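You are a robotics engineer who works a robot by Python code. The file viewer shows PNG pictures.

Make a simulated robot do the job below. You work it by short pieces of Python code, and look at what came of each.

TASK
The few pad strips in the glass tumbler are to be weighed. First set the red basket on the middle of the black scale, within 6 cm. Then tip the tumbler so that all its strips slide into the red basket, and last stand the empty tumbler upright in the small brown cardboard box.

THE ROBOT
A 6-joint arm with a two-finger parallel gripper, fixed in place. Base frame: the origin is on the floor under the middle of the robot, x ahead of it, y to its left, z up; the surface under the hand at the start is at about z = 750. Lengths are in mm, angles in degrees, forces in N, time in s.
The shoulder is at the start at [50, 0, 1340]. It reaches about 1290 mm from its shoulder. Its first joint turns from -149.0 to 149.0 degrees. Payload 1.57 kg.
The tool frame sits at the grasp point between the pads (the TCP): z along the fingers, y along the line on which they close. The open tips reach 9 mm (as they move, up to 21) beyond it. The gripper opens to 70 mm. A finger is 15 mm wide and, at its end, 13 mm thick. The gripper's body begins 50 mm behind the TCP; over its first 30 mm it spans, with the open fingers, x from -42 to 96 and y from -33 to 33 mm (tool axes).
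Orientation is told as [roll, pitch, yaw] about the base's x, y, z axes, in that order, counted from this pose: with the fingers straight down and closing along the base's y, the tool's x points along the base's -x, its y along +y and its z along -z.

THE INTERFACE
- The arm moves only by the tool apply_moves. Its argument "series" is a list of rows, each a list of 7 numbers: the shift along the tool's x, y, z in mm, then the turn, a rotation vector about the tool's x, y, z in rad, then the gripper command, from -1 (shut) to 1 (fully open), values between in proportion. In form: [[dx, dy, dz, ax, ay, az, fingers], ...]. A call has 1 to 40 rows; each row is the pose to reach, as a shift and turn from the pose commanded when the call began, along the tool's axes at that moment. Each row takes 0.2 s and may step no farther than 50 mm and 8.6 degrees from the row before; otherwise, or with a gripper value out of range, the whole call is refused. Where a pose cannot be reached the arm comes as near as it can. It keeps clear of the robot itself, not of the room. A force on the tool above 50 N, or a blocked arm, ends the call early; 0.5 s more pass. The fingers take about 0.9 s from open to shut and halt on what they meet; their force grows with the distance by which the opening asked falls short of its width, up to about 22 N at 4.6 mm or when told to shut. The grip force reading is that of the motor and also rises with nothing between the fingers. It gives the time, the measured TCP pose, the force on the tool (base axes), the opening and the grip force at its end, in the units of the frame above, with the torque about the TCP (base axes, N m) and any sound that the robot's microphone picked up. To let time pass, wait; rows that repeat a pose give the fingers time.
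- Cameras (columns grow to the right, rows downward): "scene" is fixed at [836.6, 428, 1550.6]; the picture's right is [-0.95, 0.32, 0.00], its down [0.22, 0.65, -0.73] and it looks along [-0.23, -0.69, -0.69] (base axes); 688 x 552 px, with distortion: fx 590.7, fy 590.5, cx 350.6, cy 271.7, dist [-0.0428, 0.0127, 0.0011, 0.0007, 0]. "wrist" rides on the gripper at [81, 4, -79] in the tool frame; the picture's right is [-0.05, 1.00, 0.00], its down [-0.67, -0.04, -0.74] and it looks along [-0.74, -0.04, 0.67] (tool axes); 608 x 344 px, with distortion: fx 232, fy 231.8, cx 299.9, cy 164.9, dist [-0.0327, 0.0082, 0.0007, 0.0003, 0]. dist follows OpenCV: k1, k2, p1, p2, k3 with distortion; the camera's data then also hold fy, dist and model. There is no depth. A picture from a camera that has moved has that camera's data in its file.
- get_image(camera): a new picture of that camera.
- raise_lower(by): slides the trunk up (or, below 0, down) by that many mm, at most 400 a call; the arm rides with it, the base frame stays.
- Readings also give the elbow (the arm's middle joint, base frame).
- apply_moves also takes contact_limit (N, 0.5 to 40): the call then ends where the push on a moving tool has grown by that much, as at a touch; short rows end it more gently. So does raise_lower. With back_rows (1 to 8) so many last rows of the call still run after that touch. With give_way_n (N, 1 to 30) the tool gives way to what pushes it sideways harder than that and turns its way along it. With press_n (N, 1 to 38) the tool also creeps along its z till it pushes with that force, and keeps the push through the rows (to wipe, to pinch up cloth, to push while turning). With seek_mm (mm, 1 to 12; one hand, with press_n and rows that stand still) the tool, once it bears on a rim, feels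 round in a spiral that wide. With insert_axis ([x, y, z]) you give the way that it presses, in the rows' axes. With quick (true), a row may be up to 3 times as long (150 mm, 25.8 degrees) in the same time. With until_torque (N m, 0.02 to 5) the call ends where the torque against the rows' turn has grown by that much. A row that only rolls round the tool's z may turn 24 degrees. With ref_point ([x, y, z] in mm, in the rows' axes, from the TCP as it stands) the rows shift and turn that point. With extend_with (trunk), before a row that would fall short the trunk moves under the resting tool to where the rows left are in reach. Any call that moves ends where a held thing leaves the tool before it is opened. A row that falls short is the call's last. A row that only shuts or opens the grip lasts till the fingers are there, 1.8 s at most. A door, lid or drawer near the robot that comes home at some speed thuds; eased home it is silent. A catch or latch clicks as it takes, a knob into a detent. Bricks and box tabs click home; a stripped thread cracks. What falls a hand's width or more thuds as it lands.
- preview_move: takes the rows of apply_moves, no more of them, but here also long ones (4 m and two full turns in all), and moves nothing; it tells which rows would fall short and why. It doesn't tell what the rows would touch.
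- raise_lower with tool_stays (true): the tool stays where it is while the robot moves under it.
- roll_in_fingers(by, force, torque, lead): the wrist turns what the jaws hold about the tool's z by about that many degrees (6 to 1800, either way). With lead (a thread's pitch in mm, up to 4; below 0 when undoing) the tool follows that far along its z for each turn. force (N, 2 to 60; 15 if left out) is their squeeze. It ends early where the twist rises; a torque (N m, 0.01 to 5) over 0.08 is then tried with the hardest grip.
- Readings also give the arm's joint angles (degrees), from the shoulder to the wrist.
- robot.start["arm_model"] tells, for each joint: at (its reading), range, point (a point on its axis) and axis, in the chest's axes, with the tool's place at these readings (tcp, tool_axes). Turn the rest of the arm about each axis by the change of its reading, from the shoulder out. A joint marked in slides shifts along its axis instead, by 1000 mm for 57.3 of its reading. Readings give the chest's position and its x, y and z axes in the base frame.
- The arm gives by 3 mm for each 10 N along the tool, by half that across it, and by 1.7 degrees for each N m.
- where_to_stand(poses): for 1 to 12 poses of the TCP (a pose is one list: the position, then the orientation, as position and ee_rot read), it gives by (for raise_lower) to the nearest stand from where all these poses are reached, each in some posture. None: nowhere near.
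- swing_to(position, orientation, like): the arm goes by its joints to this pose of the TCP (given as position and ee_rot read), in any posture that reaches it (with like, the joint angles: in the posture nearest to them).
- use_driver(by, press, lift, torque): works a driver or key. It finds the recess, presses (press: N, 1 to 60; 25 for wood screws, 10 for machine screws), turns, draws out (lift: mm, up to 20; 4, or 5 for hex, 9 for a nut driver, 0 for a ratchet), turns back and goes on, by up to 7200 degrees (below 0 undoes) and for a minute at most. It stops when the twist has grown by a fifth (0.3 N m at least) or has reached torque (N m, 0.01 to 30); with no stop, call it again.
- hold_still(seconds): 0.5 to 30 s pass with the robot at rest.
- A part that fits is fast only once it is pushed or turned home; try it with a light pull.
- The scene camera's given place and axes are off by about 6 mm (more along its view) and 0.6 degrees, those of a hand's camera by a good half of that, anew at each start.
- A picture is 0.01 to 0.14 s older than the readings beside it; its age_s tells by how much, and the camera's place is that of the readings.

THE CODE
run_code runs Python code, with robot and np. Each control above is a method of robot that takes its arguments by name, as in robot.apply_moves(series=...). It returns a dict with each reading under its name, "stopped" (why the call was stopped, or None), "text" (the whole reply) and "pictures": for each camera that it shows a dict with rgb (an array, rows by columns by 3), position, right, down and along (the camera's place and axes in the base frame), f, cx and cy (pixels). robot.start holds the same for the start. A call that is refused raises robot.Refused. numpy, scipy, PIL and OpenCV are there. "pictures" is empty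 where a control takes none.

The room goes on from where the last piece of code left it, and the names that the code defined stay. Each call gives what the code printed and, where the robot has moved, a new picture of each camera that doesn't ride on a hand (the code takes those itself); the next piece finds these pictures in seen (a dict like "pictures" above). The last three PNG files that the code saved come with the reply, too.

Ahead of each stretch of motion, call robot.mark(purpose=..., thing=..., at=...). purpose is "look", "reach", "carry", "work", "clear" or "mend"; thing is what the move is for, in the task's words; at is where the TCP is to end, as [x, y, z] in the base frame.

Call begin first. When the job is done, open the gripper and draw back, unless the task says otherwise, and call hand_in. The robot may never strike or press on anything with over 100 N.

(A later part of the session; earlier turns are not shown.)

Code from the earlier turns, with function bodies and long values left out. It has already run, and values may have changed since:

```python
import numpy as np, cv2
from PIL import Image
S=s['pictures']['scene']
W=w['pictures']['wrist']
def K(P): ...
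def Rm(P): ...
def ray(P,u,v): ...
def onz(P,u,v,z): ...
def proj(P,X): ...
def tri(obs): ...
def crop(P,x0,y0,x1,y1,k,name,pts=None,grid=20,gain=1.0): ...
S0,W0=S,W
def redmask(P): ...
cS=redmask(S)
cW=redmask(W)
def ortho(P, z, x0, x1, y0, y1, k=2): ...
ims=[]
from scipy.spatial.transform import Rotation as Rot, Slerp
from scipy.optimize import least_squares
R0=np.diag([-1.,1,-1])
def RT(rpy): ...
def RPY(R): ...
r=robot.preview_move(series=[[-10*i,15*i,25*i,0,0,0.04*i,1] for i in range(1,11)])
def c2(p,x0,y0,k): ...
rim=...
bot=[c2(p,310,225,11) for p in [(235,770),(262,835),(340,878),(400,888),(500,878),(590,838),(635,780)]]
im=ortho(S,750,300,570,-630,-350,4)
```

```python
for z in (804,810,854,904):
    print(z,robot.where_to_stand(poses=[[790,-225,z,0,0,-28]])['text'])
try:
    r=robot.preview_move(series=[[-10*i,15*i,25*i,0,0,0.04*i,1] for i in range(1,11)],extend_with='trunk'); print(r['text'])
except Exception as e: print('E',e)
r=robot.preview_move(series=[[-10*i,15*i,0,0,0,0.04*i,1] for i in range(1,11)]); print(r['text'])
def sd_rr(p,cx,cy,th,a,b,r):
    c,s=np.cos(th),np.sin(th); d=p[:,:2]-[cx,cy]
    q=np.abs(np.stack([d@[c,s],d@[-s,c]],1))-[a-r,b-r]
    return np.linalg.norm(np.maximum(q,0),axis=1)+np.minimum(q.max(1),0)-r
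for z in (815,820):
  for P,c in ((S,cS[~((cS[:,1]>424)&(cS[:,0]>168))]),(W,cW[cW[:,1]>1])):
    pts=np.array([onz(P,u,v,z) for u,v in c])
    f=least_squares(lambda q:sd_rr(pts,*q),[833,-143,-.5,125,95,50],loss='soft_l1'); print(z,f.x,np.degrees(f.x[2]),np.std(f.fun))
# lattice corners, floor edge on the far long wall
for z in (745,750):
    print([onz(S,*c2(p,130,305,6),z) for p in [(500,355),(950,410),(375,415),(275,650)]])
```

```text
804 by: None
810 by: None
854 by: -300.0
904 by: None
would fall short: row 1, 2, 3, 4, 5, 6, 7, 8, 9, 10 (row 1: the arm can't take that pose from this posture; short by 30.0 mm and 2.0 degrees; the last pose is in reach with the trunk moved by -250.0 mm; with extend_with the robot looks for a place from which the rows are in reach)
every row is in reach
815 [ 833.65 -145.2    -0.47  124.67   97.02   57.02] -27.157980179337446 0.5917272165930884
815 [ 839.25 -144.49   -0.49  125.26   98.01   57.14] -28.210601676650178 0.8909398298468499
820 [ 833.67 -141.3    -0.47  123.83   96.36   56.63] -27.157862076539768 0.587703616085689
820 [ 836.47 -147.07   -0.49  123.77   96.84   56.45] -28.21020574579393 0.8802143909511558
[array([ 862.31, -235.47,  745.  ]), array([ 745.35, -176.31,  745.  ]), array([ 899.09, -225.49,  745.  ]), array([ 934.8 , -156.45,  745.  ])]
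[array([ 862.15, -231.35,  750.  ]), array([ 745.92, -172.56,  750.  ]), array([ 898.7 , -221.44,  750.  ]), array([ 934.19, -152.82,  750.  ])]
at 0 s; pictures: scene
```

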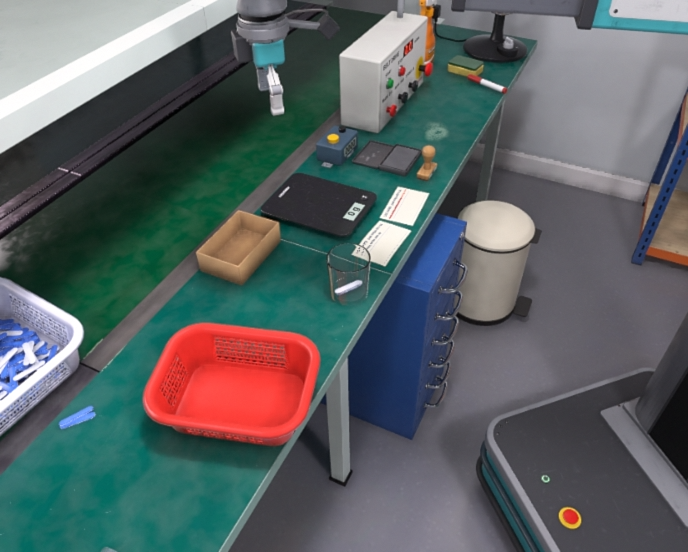

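```python
class St: pass
st=St(); st.p=np.array(robot.start['position'],float); st.R=RT(robot.start['ee_rot']); st.g=1.0
def ease(s): return s*s*(3-2*s)
def rows_of(poses):
    return [list(map(float,np.r_[st.R.T@(np.array(p)-st.p),Rot.from_matrix(st.R.T@R).as_rotvec(),g])) for p,R,g in poses]
def line(p,R=None,g=None,n=None,v=35,w=6):
    R=st.R if R is None else R; g=st.g if g is None else g; p=np.array(p,float)
    rv=Rot.from_matrix(st.R.T@R).as_rotvec()
    n=n or max(2,int(np.ceil(1.5*max(np.linalg.norm(p-st.p)/v,np.degrees(np.linalg.norm(rv))/w))))
    return [(st.p+(p-st.p)*ease(i/n),st.R@Rot.from_rotvec(rv*ease(i/n)).as_matrix(),st.g+(g-st.g)*i/n) for i in range(1,n+1)]
def run(poses,**kw):
    r=robot.apply_moves(series=rows_of(poses),**kw)
    st.p,st.R,st.g=np.array(poses[-1][0],float),poses[-1][1],poses[-1][2]
    if r['stopped']: st.p=np.array(r['position'],float); st.R=RT(r['ee_rot'])
    st.r=r; print(r['text']); return r
def lift(by,**kw):
    r=robot.raise_lower(by=float(by),**kw)
    if r['stopped']: st.p[2]=r['position'][2]
    else: st.p=st.p+[0,0,by]
    st.r=r; print(r['text']); return r
def gw(mm): return mm/35-1
log=[(S0,W0,robot.start)]
def snap():
    global S,W
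    s=robot.get_image(camera='scene'); w=robot.get_image(camera='wrist')
    S=s['pictures']['scene']; W=w['pictures']['wrist']; log.append((S,W,st.r))
    Image.fromarray(W['rgb']).resize((1216,688),Image.LANCZOS).save('w.png')
robot.mark(purpose='reach',thing='red basket',at=[796,-221,812])
P=line([796,-221,1154],RT([0,0,-27.7]),gw(50))
P[-1]=(P[-1][0]+[0,0,-6],P[-1][1],P[-1][2])
run(P); snap()
```

```text
clock: 2.0
position: [793.9, -223.5, 1152.9]
ee_rot: [0.0, -0.1, -26.8]
ft_force: [0.4, 0.2, -0.4]
ft_torque: [-0.01, 0.01, -0.03]
gripper_width: 50.4
grip_force: 0.0
joint angles: [16.8, 0.0, 8.4, 8.6, 0.0, -89.9, 9.8]
elbow: [700.1, -196.5, 1341.0]
out of reach, approached as far as the arm can: row 8 (row 8: the arm can't take that pose from this posture; short by 9.0 mm and 1.0 degrees)
joints allow a turn about the tool's z of: [160.0, -180.0]
trunk travel left (down, up): [-835.0, 135.0]
chest position: [0.1, -0.2, 1341.3]
chest axes: [[1.0, 0.0, -0.0001], [0.0, 1.0, -0.0001], [0.0001, 0.0001, 1.0]]
at 2 s; pictures: scene, w.png
```

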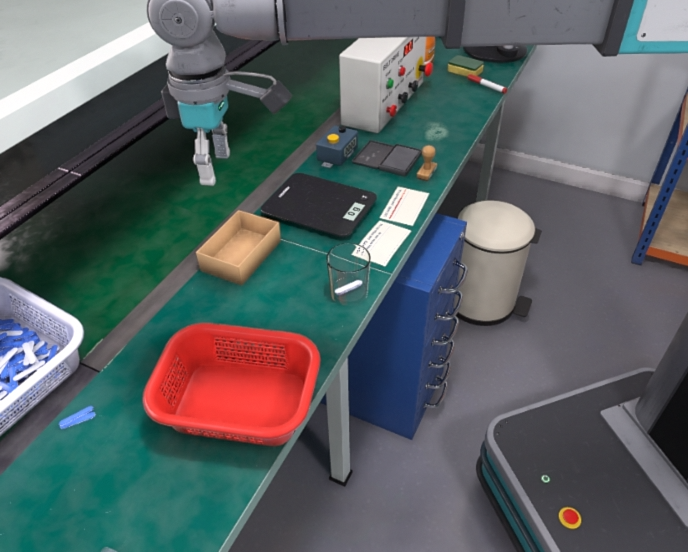

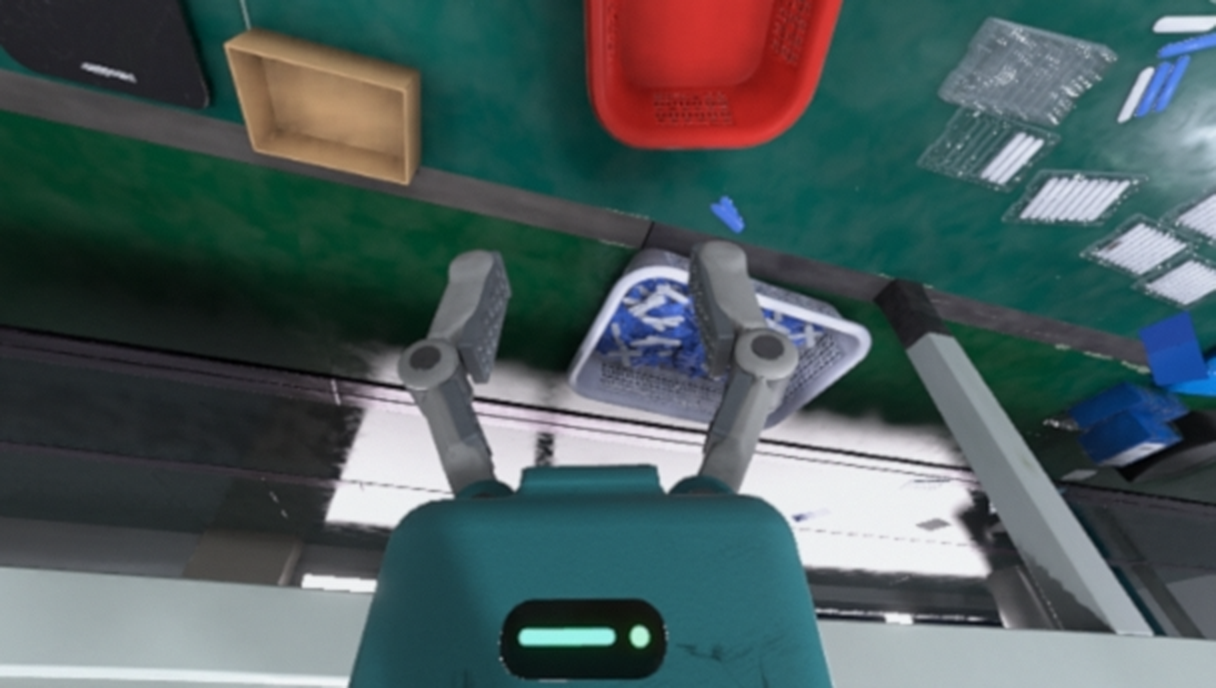

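```python
def sync(): st.p=np.array(st.r['position'],float); st.R=RT(st.r['ee_rot'])
sync()
lift(-290); snap()
```

```text
clock: 5.7
position: [794.4, -224.1, 863.9]
ee_rot: [0.0, -0.2, -26.7]
ft_force: [0.5, 0.0, -0.2]
ft_torque: [-0.02, 0.01, 0.01]
gripper_width: 50.4
grip_force: 0.0
joint angles: [16.8, 0.0, 8.4, 8.6, 0.0, -89.9, 9.8]
elbow: [697.0, -195.9, 1049.0]
trunk travel left (down, up): [-545.0, 425.0]
chest position: [-0.1, -0.0, 1049.5]
chest axes: [[1.0, 0.0, -0.0002], [0.0, 1.0, 0.0], [0.0002, 0.0, 1.0]]
at 6 s; pictures: scene, w.png
```

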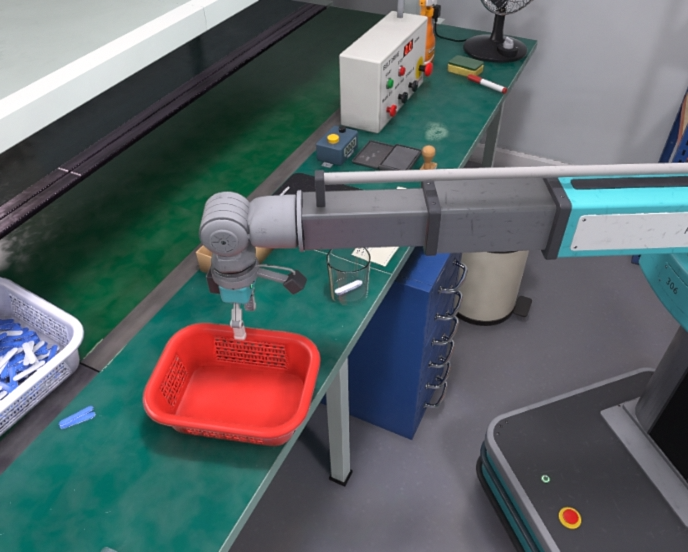

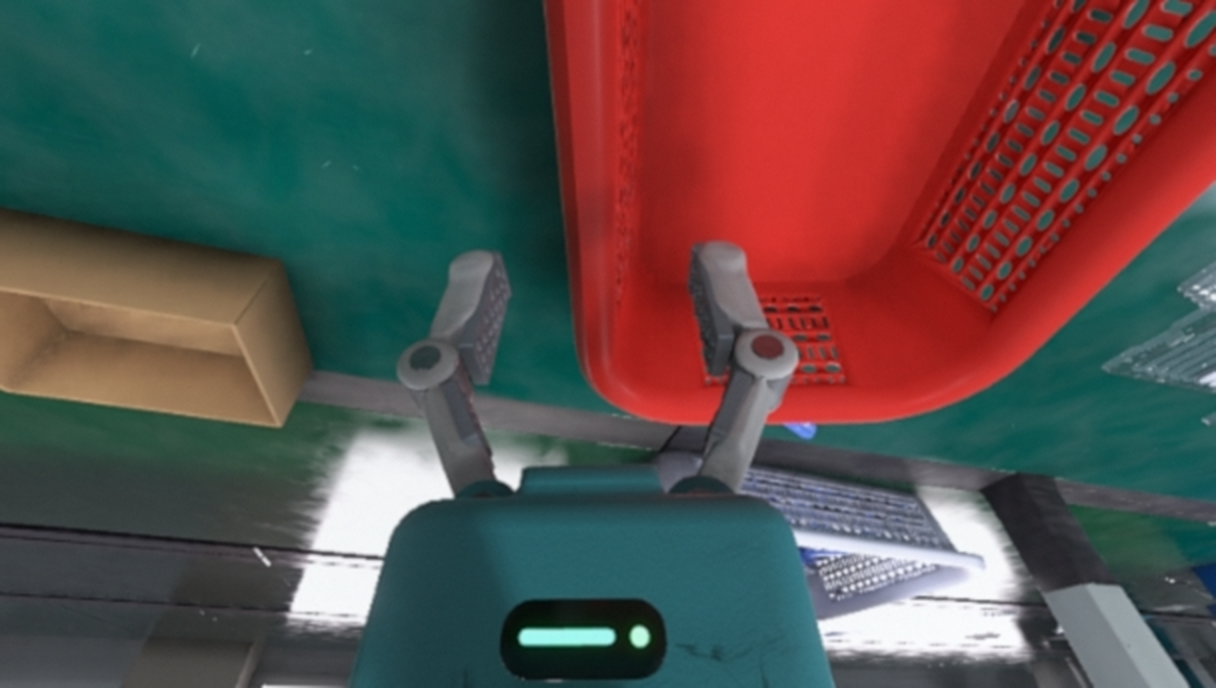

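```python
S1,W1,r1=log[1]; S2,W2,r2=log[2]
crop(W1,0,0,230,110,6,'a.png',grid=10,gain=1.4)
crop(W2,0,90,180,230,7,'b.png',grid=10,gain=1.3)
c1=redmask(W1); c2_=redmask(W2)
for z in (805,810,815,820,825):
  out=[]
  for P,c in ((W0,cW[cW[:,1]>1]),(W1,c1[c1[:,1]>1]),(W2,c2_[(c2_[:,1]>1)&(c2_[:,0]<606)&~((c2_[:,0]>340)&(c2_[:,0]<425))])):
    pts=np.array([onz(P,u,v,z) for u,v in c]); out.append(pts)
  pts=np.vstack(out)
  f=least_squares(lambda q:sd_rr(pts,*q),[833,-143,-.5,125,95,50],loss='soft_l1'); print(z,f.x,np.degrees(f.x[2]),np.std(f.fun))
for u,v in [(277,70),(286,70),(301,70),(309,70)]:
    print(u,v,st.R.T@(onz(W2,u,v,820)-st.p))
for u,v in [(325,70),(470,95)]:
    print(u,v,st.R.T@(onz(W2,u,v,752)-st.p))
crop(W2,240,0,400,220,5,'c.png',grid=10)
```

```text
805 [ 843.41 -144.96   -0.47  128.22  103.58   46.47] -26.780242637712313 16.402715794044138
810 [ 841.33 -146.02   -0.47  126.89  101.26   49.24] -27.01091367290113 15.746095199935453
815 [ 839.14 -147.3    -0.47  125.56   98.69   50.27] -27.193825886391075 15.246248443399754
820 [ 836.44 -148.97   -0.48  124.31   95.75   52.05] -27.498632365932682 14.926164791143842
825 [ 832.94 -150.89   -0.47  122.51   92.59   52.87] -27.119806975721474 14.614817379933461
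277 70 [ 22.57 -12.14  42.86]
286 70 [22.31 -7.23 42.86]
301 70 [21.88  0.96 42.86]
309 70 [21.65  5.33 42.86]
325 70 [-11.84  20.09 110.92]
470 95 [-41.81 156.53 110.97]
at 6 s; pictures: a.png, b.png, c.png
```

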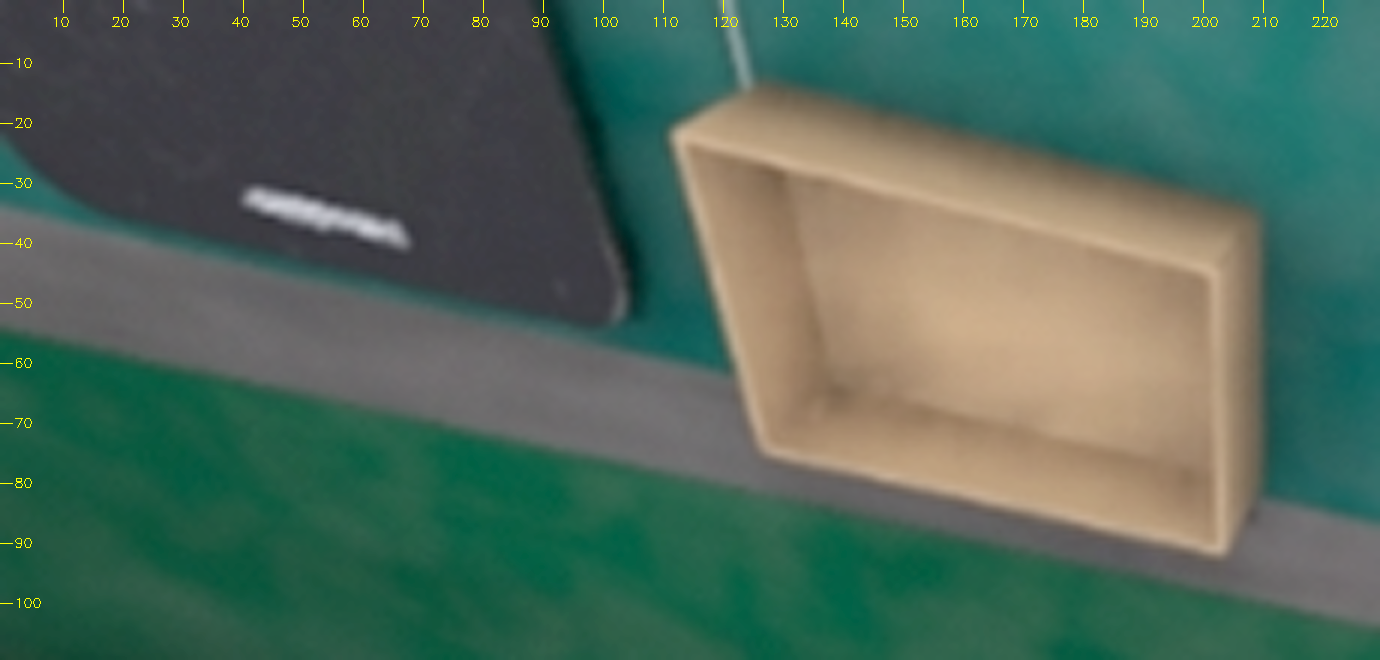

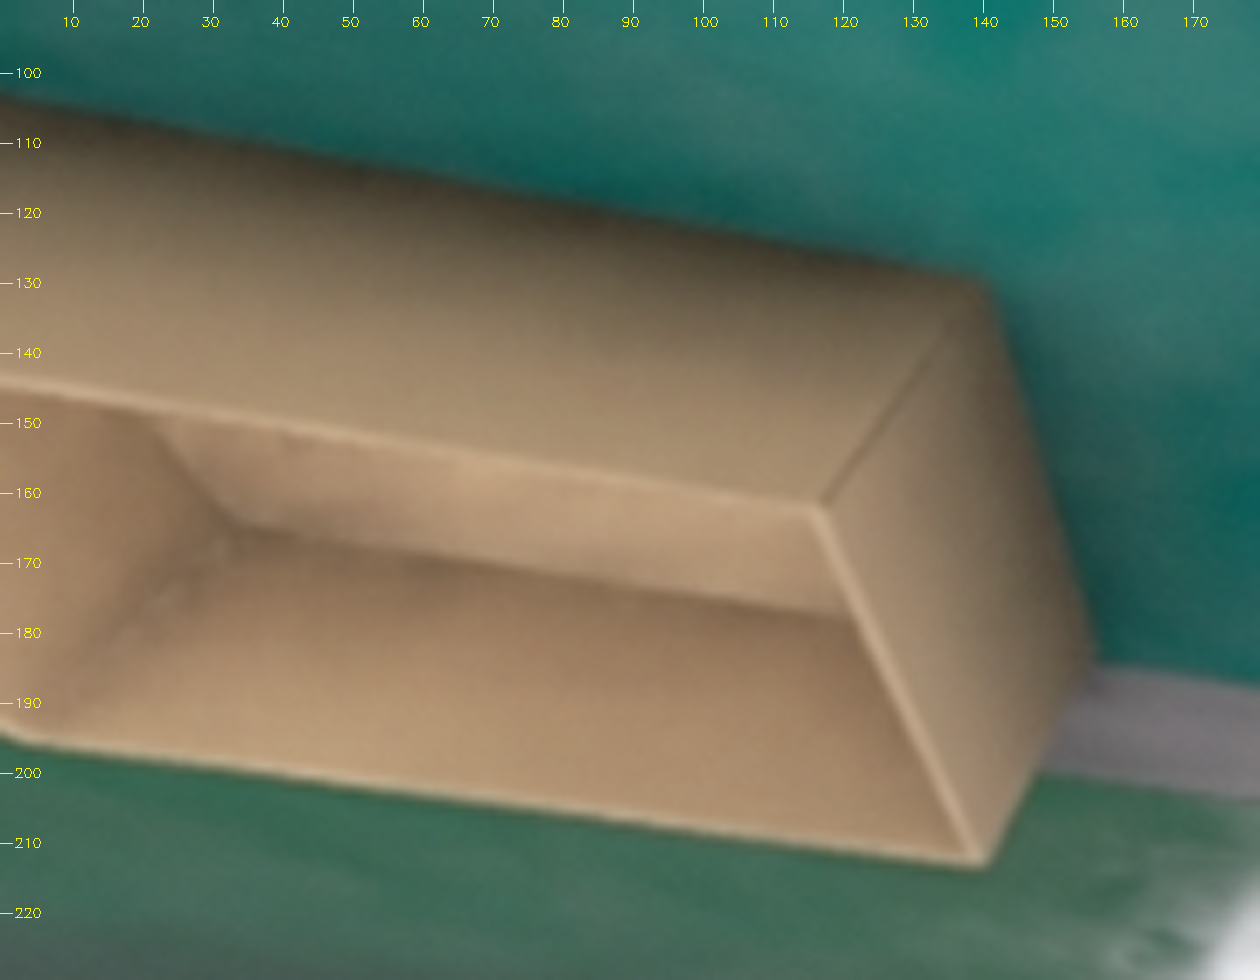

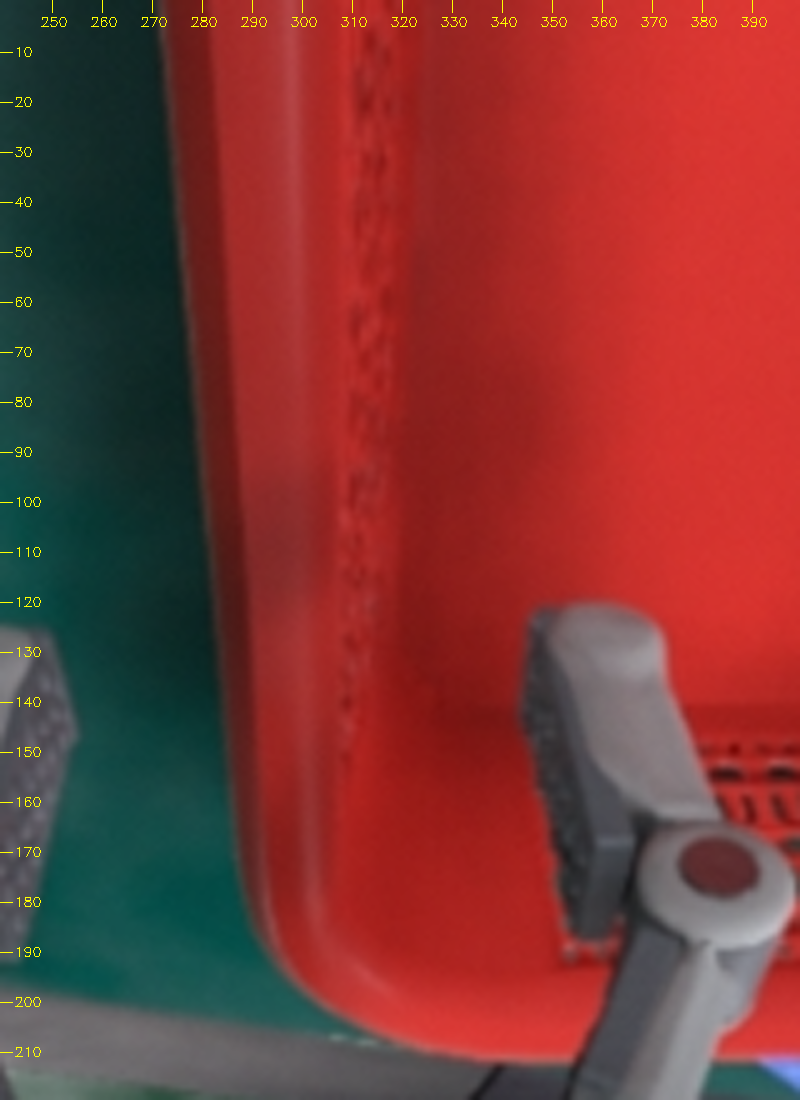

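```python
def tile(items,name,cols=3):
    ims=[]
    for P,u,v,h,k,pts in items:
        x0=int(np.clip(u-h,0,P['rgb'].shape[1]-2*h)); y0=int(np.clip(v-h,0,P['rgb'].shape[0]-2*h))
        crop(P,x0,y0,x0+2*h,y0+2*h,k,'/tmp/t.bmp',grid=10,gain=1.3,pts=pts); ims.append(np.array(Image.open('/tmp/t.bmp')))
    while len(ims)%cols: ims.append(np.zeros_like(ims[0]))
    Image.fromarray(np.vstack([np.hstack(ims[i:i+cols]) for i in range(0,len(ims),cols)])).save(name)
tile([(S0,88,392,40,6,None),(W0,335,145,40,6,None),(W1,345,110,40,6,None),(S1,210,155,40,6,None),(S2,243,310,40,6,None),(W2,360,215,40,6,None)],'a.png')
crop(W2,190,110,410,205,6,'b.png',grid=10,gain=1.3)
```

```text
at 6 s; pictures: a.png, b.png
```

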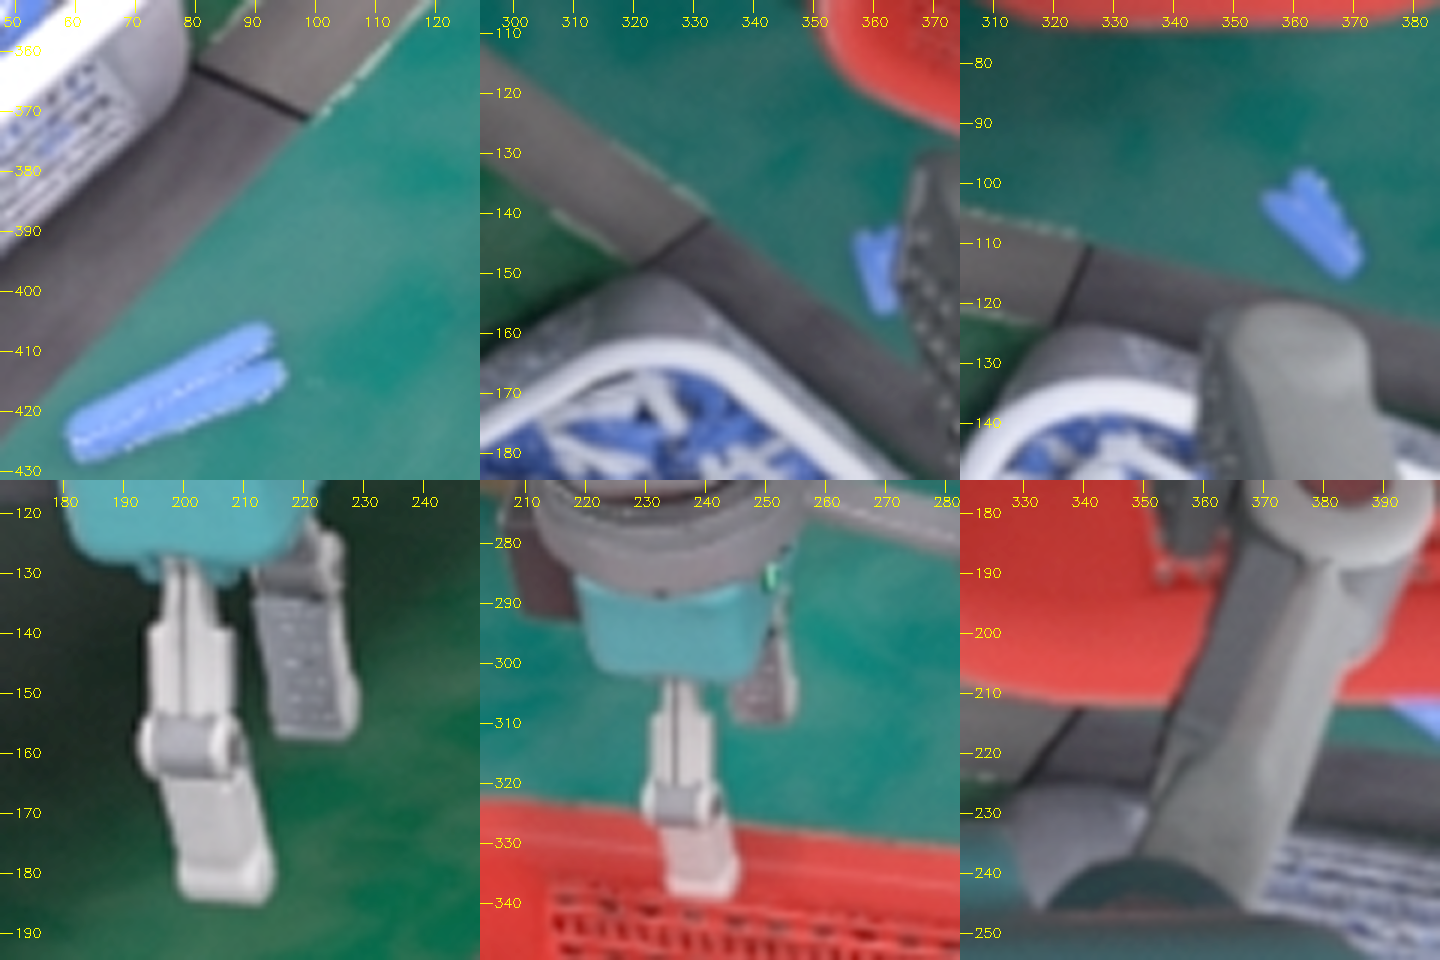

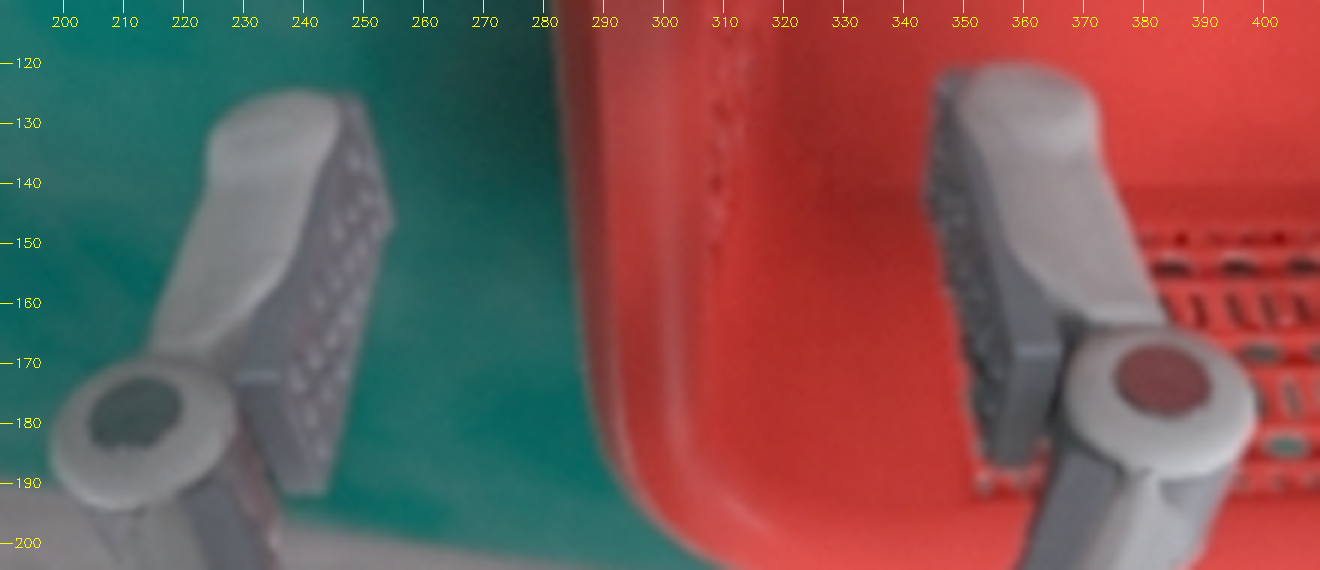

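```python
def adj(P,q):
    Q=dict(P); R=Rm(P); Q['position']=np.array(P['position'])+R.T@q[:3]
    Rn=Rot.from_rotvec(np.radians(q[3:6])).as_matrix()@R; Q['right'],Q['down'],Q['along']=Rn; return Q
OBS={'B1':[('s',S0,238.3,210),('w',W0,175,36),('w',W1,126,75.3)],
'B2':[('s',S0,195.7,252),('w',W0,246,87),('w',W1,204,92),('w',W2,140.5,213.5)],
'B3':[('s',S0,238.5,265.7),('w',W0,275.5,51),('w',W1,203,44.5),('w',W2,117,161.7)],
'B3b':[('s',S0,241,284.8),('w',W0,277.7,41),('w',W1,209.5,35.5),('w',W2,140,129.5)],
'B4':[('s',S0,278.7,222),('w',W1,111.3,21.5)],
'B2b':[('s',S0,199.5,270),('w',W1,209.5,83),('w',W2,156,184.5)],
'logo':[('s',S0,283.7,191.3),('w',W1,54,35.7)],
'seam':[('s',S0,98.7,371.5),('w',W0,332.5,141),('w',W1,326,110.3)],
'bl':[('s',S0,92.3,406.8),('w',W0,358,143),('w',W1,355.5,101.7)]}
def tl(r,x): return np.array(r['position'])+RT(r['ee_rot'])@np.array(x,float)
def TOBS(zt,zb):
    h=25.2
    return [('w',W2,tl(r2,x),uv) for x,uv in [((7.5,-h,zt),(249.5,125)),((-7.5,-h,zt),(255.3,147)),((7.5,h,zt),(345.7,121.5)),((-7.5,h,zt),(343.3,143.5)),((7.5,-h,zb),(235.5,172)),((-7.5,-h,zb),(243.7,191.7)),((7.5,h,zb),(358.7,167.7)),((-7.5,h,zb),(352,187.3))]]+[('s',S0,tl(r1,(0,-h,zt)),(221,158)),('s',S0,tl(r2,(0,-h,zt)),(249.7,310.5)),('s',S0,tl(robot.start,(0,-34.85,9)),(264,90.2))]
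def BA():
    names=list(OBS); X0=np.array([tri([o[1:] for o in OBS[n]])[0] for n in names])
    def res(x):
        q={'s':x[:6],'w':x[6:12]}; X=x[14:].reshape(-1,3); out=[]
        for n,Xi in zip(names,X):
            for c,P,u,v in OBS[n]: out+=list((proj(adj(P,q[c]),Xi)[0]-[u,v])/.6)
        for c,P,Xi,uv in TOBS(x[12],x[13]): out+=list((proj(adj(P,q[c]),Xi)[0]-uv)/(1.5 if c=='w' else .7))
        out+=list(x[:6]/[5,5,8,.5,.5,.5])+list(x[6:12]/[2.5,2.5,4,.3,.3,.3])
        return np.array(out)
    f=least_squares(res,np.r_[np.zeros(12),16,-14,X0.ravel()]); print(f.x[:14],np.std(f.fun))
    PT=dict(zip(names,f.x[14:].reshape(-1,3)))
    for n in PT: print(n,PT[n])
    return f.x[:6],f.x[6:12],PT
qs,qw,PT=BA()
Sa=adj(S0,qs)
cc=[(Sa,cS[~((cS[:,1]>424)&(cS[:,0]>168))]),(adj(W0,qw),cW[cW[:,1]>1]),(adj(W1,qw),c1[c1[:,1]>1]),(adj(W2,qw),c2_[(c2_[:,1]>100)&(c2_[:,0]<606)&~((c2_[:,0]>340)&(c2_[:,0]<425))])]
for z in (810,815,820,825,830):
  pts=np.vstack([[onz(P,u,v,z) for u,v in c] for P,c in cc])
  f=least_squares(lambda q:sd_rr(pts,*q),[833,-143,-.5,125,95,50],loss='soft_l1'); print(z,f.x,np.degrees(f.x[2]),np.std(f.fun))
sync()
for u,v in [(277.5,70),(286,70),(301,70),(308,70)]:
    print(u,v,st.R.T@(onz(adj(W2,qw),u,v,822)-st.p))
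for u,v in [(322,70),(470,80)]:
    print(u,v,st.R.T@(onz(adj(W2,qw),u,v,752)-st.p))
```

```text
[ -0.59   0.33  -5.44  -0.13  -0.26  -1.06   1.79   2.15  -1.36  -0.47
   0.11  -0.26  15.12 -16.84] 0.7142646857583975
B1 [ 737.47 -586.95  798.11]
B2 [ 844.3  -483.86  795.81]
B3 [ 774.71 -412.93  796.46]
B3b [ 774.88 -413.13  748.01]
B4 [ 667.66 -520.86  794.52]
B2b [ 846.91 -488.47  746.15]
logo [ 621.46 -661.67  766.07]
seam [1049.78 -292.55  744.8 ]
bl [1062.02 -219.93  746.24]
810 [ 839.94 -142.38   -0.5   127.12  102.01   44.34] -28.65039212813709 7.2713770576668795
815 [ 837.49 -143.61   -0.5   126.17   99.5    51.11] -28.805100492977793 4.756488286534442
820 [ 834.94 -145.     -0.5   125.18   97.27   54.4 ] -28.649617360715173 2.3782102786584387
825 [ 832.52 -146.08   -0.5   124.12   94.18   54.17] -28.720264969407847 1.5074211904362393
830 [ 829.89 -146.81   -0.51  123.12   91.45   57.57] -28.954613885824454 3.6415448456494195
277.5 70 [23.92 -9.7  41.82]
286 70 [23.64 -5.06 41.82]
301 70 [23.15  3.13 41.82]
308 70 [22.92  6.95 41.82]
322 70 [-10.71  19.81 111.94]
470 80 [-26.52 152.71 111.99]
at 6 s; pictures: none, as the robot has not moved
```

```python
L=186.1
def wz(): return st.p[2]-L*st.R[2,2]
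def level(poses):
    h=wz(); return [(np.array([p[0],p[1],h+L*R[2,2]]),R,g) for p,R,g in poses]
def rx(a): return Rot.from_euler('x',a,degrees=True).as_matrix()
def ry(a): return Rot.from_euler('y',a,degrees=True).as_matrix()
def rz(a): return Rot.from_euler('z',a,degrees=True).as_matrix()
Rb=RT([0,0,-28.6])@rx(-12)
P=level(line([791,-223.5,st.p[2]],Rb,gw(44)))
print(Rb[:,2],robot.preview_move(series=rows_of(P))['text'])
run(P); lift(818-st.p[2]); snap()
crop(S,130,260,340,460,5,'a.png')
```

```text
[ 0.1   0.18 -0.98] every row is in reach
clock: 6.7
position: [789.9, -224.0, 868.4]
ee_rot: [12.1, 0.1, -28.5]
ft_force: [0.1, -0.7, 0.2]
ft_torque: [0.01, -0.03, 0.02]
gripper_width: 44.1
grip_force: 0.1
joint angles: [19.7, 0.0, 8.1, 8.3, 11.9, -88.3, 8.6]
elbow: [677.6, -224.9, 1049.6]
joints allow a turn about the tool's z of: [160.0, -180.0]
trunk travel left (down, up): [-545.0, 425.0]
chest position: [-0.2, -0.1, 1049.9]
chest axes: [[1.0, 0.0, 0.0], [0.0, 1.0, 0.0001], [0.0, -0.0001, 1.0]]
clock: 7.9
position: [790.7, -223.7, 816.6]
ee_rot: [12.0, 0.1, -28.5]
ft_force: [-0.1, -0.5, -0.1]
ft_torque: [-0.02, -0.01, 0.02]
gripper_width: 44.1
grip_force: 0.1
joint angles: [19.7, 0.0, 8.1, 8.3, 11.9, -88.3, 8.7]
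elbow: [678.7, -221.5, 1001.0]
trunk travel left (down, up): [-495.0, 475.0]
chest position: [-0.2, -1.0, 999.7]
chest axes: [[1.0, 0.0, -0.0001], [0.0, 1.0, 0.0], [0.0001, 0.0, 1.0]]
at 8 s; pictures: scene, w.png, a.png
```

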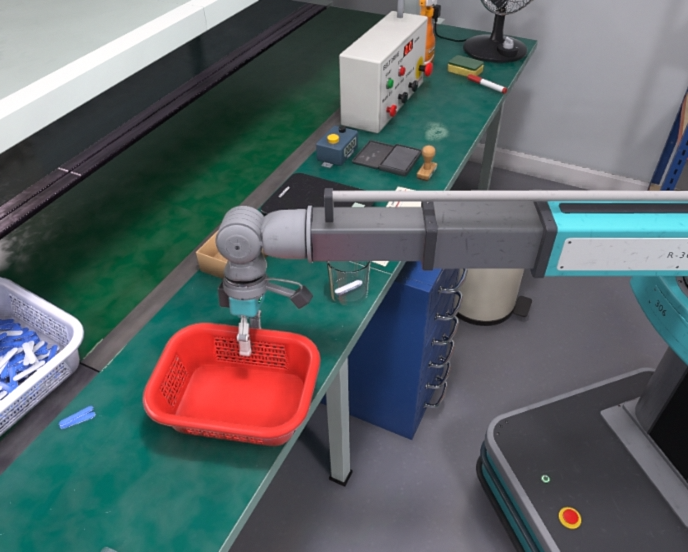

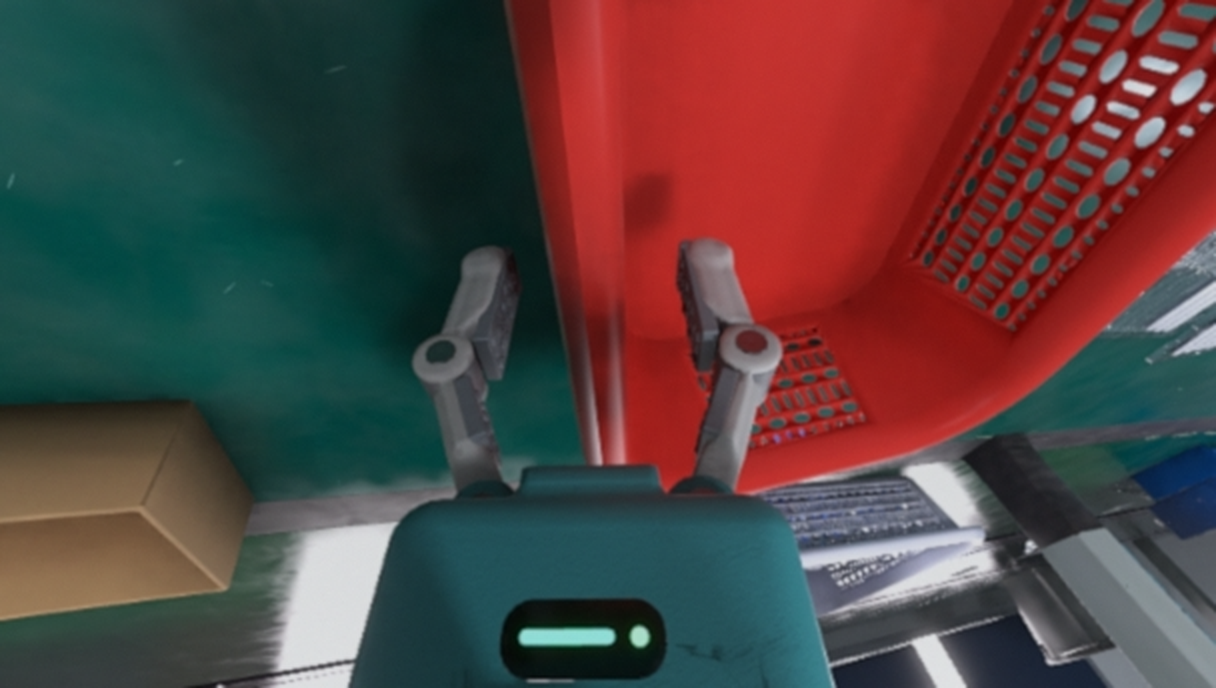

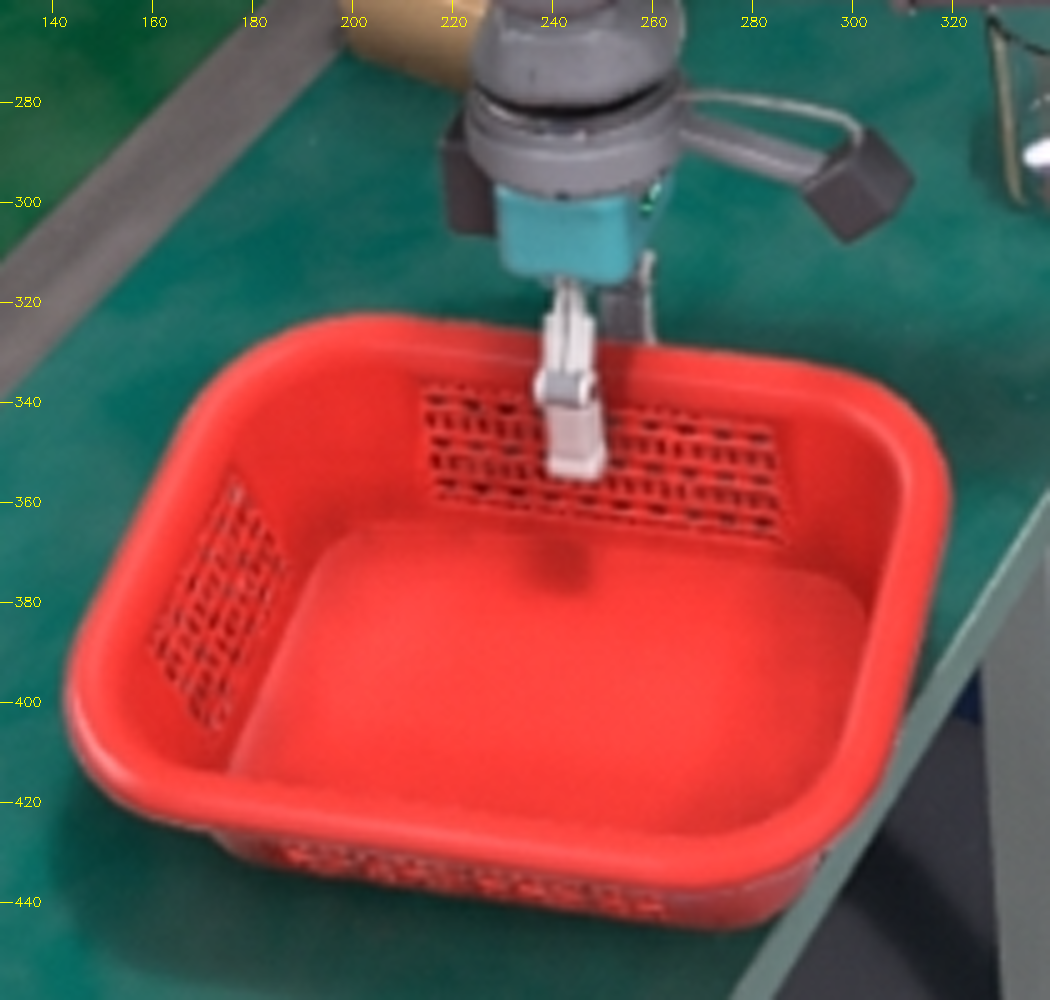

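```python
S3,W3,r3=log[-1]
run([(st.p,st.R,-1)]); snap()
```

```text
clock: 8.8
position: [790.6, -223.4, 816.9]
ee_rot: [12.1, 0.1, -28.5]
ft_force: [-0.2, 0.5, 1.1]
mean force: [0.16, 0.33, -0.01]
ft_torque: [0.07, -0.02, 0.01]
gripper_width: 14.8
grip_force: 21.8
joint angles: [19.7, 0.0, 8.1, 8.3, 12.0, -88.3, 8.6]
elbow: [678.2, -223.6, 999.7]
joints allow a turn about the tool's z of: [160.0, -180.0]
trunk travel left (down, up): [-495.0, 475.0]
chest position: [-0.2, -1.0, 999.9]
chest axes: [[1.0, 0.0, -0.0001], [0.0, 1.0, 0.0], [0.0001, 0.0, 1.0]]
at 9 s; pictures: scene, w.png
```

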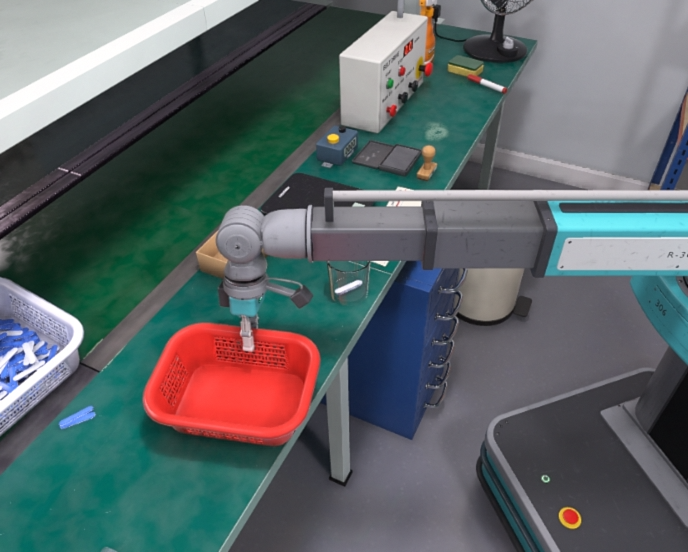

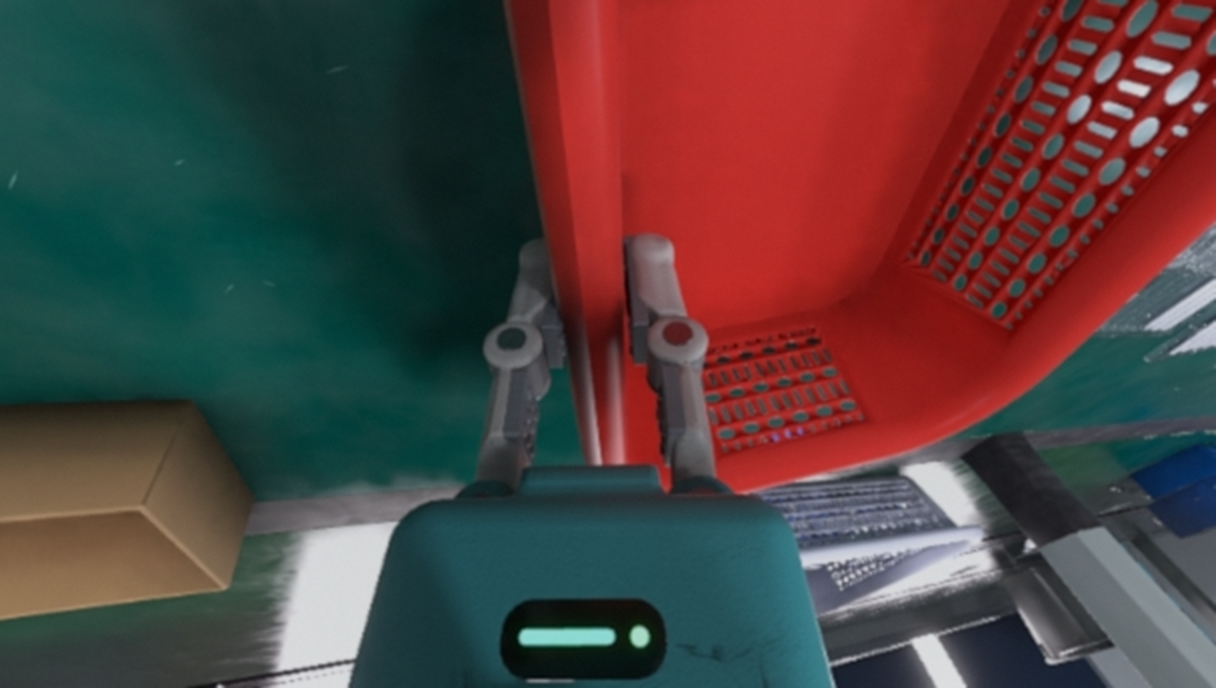

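```python
S4,W4,r4=log[-1]
edge=[c2(p,185,115,5) for p in [(379,470),(400,440),(460,378),(530,305),(565,290),(610,295),(750,335),(920,381),(955,400),(957,425),(900,495),(835,575),(790,596),(740,590),(600,548),(450,505),(395,488)]]
pts=np.array([onz(Sa,u,v,767) for u,v in edge])
f=least_squares(lambda q:sd_rr(pts,*q),[566,-598,-.75,110,85,20],loss='soft_l1'); SC=f.x; print(SC,np.degrees(SC[2]),np.std(f.fun))
th=np.degrees(SC[2]); nn=np.array([np.cos(SC[2]),np.sin(SC[2]),0]); tt=np.array([-nn[1],nn[0],0]); C=np.array([SC[0],SC[1],767])
for n in ('B1','B2','B3','B4'): print(n,(PT[n]-C)@nn,(PT[n]-C)@tt)
for n,uv in dict(ctr=(340,164),ctr2=(316.5,159),stamp=(427,178),ctl=(378,132),ctl2=(340,124)).items():
    p=onz(Sa,*uv,748); print(n,p,(p-C)@nn,(p-C)@tt)
tgt=C-88.5*tt; tgt[2]=836; print(tgt)
robot.mark(purpose='carry',thing='red basket',at=list(map(float,tgt)))
lift(125); snap()
```

```text
[ 559.11 -595.08   -0.79  109.17   84.19   21.44] -45.13612931464943 1.2378414398990942
B1 120.05100858258136 132.15516459844304
B2 122.349423983132 280.6000488953344
B3 22.980958751924234 281.3061105298961
B4 23.963239821265024 129.29501605430673
ctr [ 457.84 -750.02  748.  ] 38.38244020873381 -181.0774521545584
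ctr2 [ 505.67 -792.04  748.  ] 101.90414956542341 -176.81583840823
stamp [ 282.26 -620.54  748.  ] -177.25350101648442 -214.1867152354184
ctl [ 313.62 -861.1   748.  ] 15.373929798794412 -361.65369071198694
ctl2 [ 394.73 -936.76  748.  ] 126.21670505821618 -357.53588421336707
[ 496.38 -657.51  836.  ]
clock: 10.8
position: [790.4, -224.0, 944.6]
ee_rot: [12.0, 0.0, -28.5]
ft_force: [-0.3, 0.5, -0.8]
ft_torque: [-0.04, 0.01, -0.02]
gripper_width: 14.8
grip_force: 22.1
joint angles: [19.7, 0.0, 8.1, 8.3, 11.7, -88.3, 8.7]
elbow: [681.0, -223.0, 1125.4]
trunk travel left (down, up): [-620.0, 350.0]
chest position: [0.7, 0.7, 1123.9]
chest axes: [[1.0, 0.0, -0.0002], [0.0, 1.0, 0.0], [0.0002, 0.0, 1.0]]
at 11 s; pictures: scene, w.png
```

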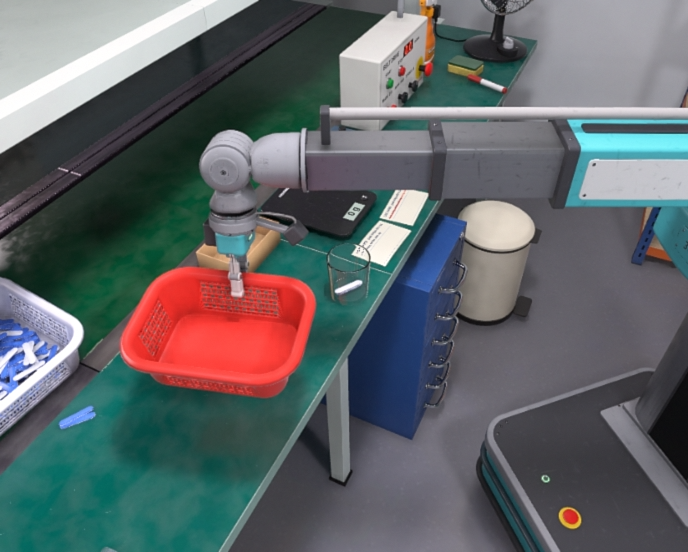

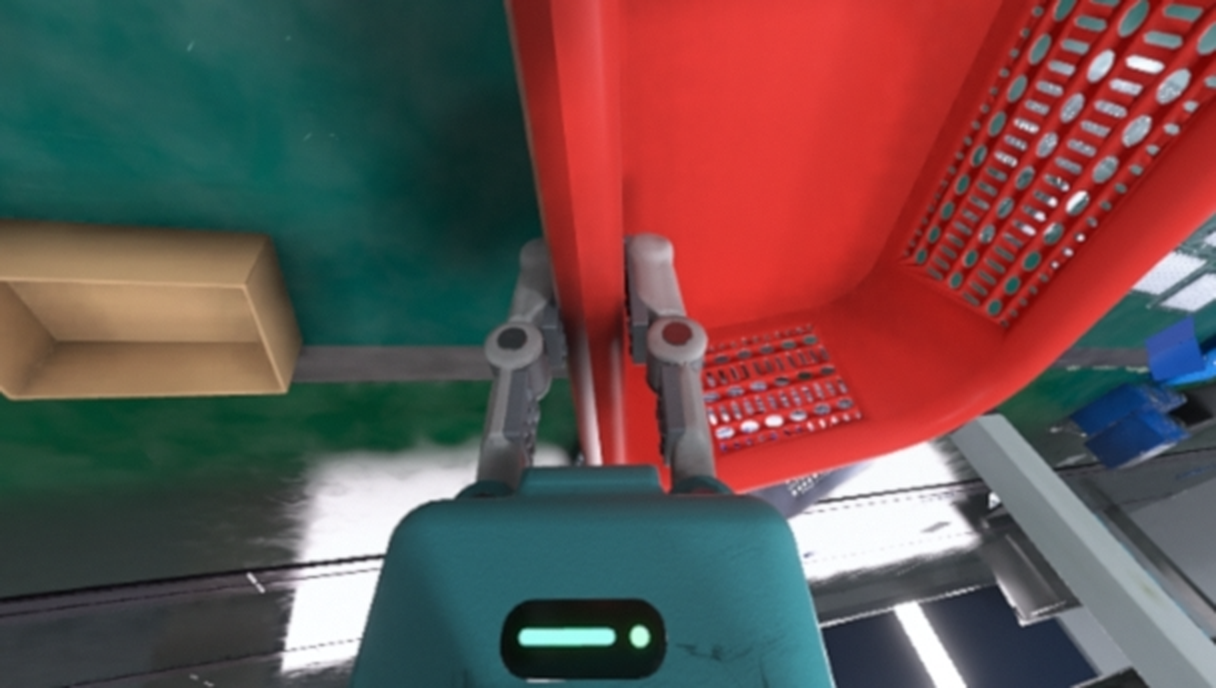

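```python
S5,W5,r5=log[-1]
P=level(line([tgt[0],tgt[1],st.p[2]],RT([0,0,th])@rx(-12),-1,v=42))
print(len(P),robot.preview_move(series=rows_of(P))['text'])
r=run(P); snap(); S6,W6,r6=log[-1]
Image.fromarray(W6['rgb']).resize((1216,688),Image.LANCZOS).save('a.png')
if not r['stopped']:
    lift(848-st.p[2]); snap(); S7,W7,r7=log[-1]
```

```text
19 every row is in reach
clock: 14.9
position: [495.2, -658.0, 943.0]
ee_rot: [11.9, 0.1, -45.2]
ft_force: [-0.1, 0.0, -0.5]
ft_torque: [-0.04, 0.05, -0.01]
gripper_width: 14.8
grip_force: 21.8
joint angles: [58.7, 0.0, 9.2, 9.3, 11.6, -92.9, -13.1]
elbow: [414.9, -601.1, 1126.0]
joints allow a turn about the tool's z of: [180.0, -160.0]
trunk travel left (down, up): [-620.0, 350.0]
chest position: [0.6, 0.6, 1123.7]
chest axes: [[1.0, 0.0, -0.0001], [0.0, 1.0, 0.0001], [0.0001, -0.0001, 1.0]]
clock: 16.5
position: [495.7, -658.8, 847.5]
ee_rot: [12.0, 0.1, -45.2]
ft_force: [-0.3, -0.1, -0.8]
ft_torque: [-0.07, 0.05, -0.01]
gripper_width: 14.8
grip_force: 22.1
joint angles: [58.7, 0.0, 9.2, 9.3, 11.6, -92.9, -13.1]
elbow: [414.7, -602.6, 1026.8]
trunk travel left (down, up): [-525.0, 445.0]
chest position: [-0.6, -0.3, 1030.6]
chest axes: [[1.0, 0.0, -0.0001], [0.0, 1.0, 0.0001], [0.0001, -0.0001, 1.0]]
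at 17 s; pictures: scene, a.png, w.png
```

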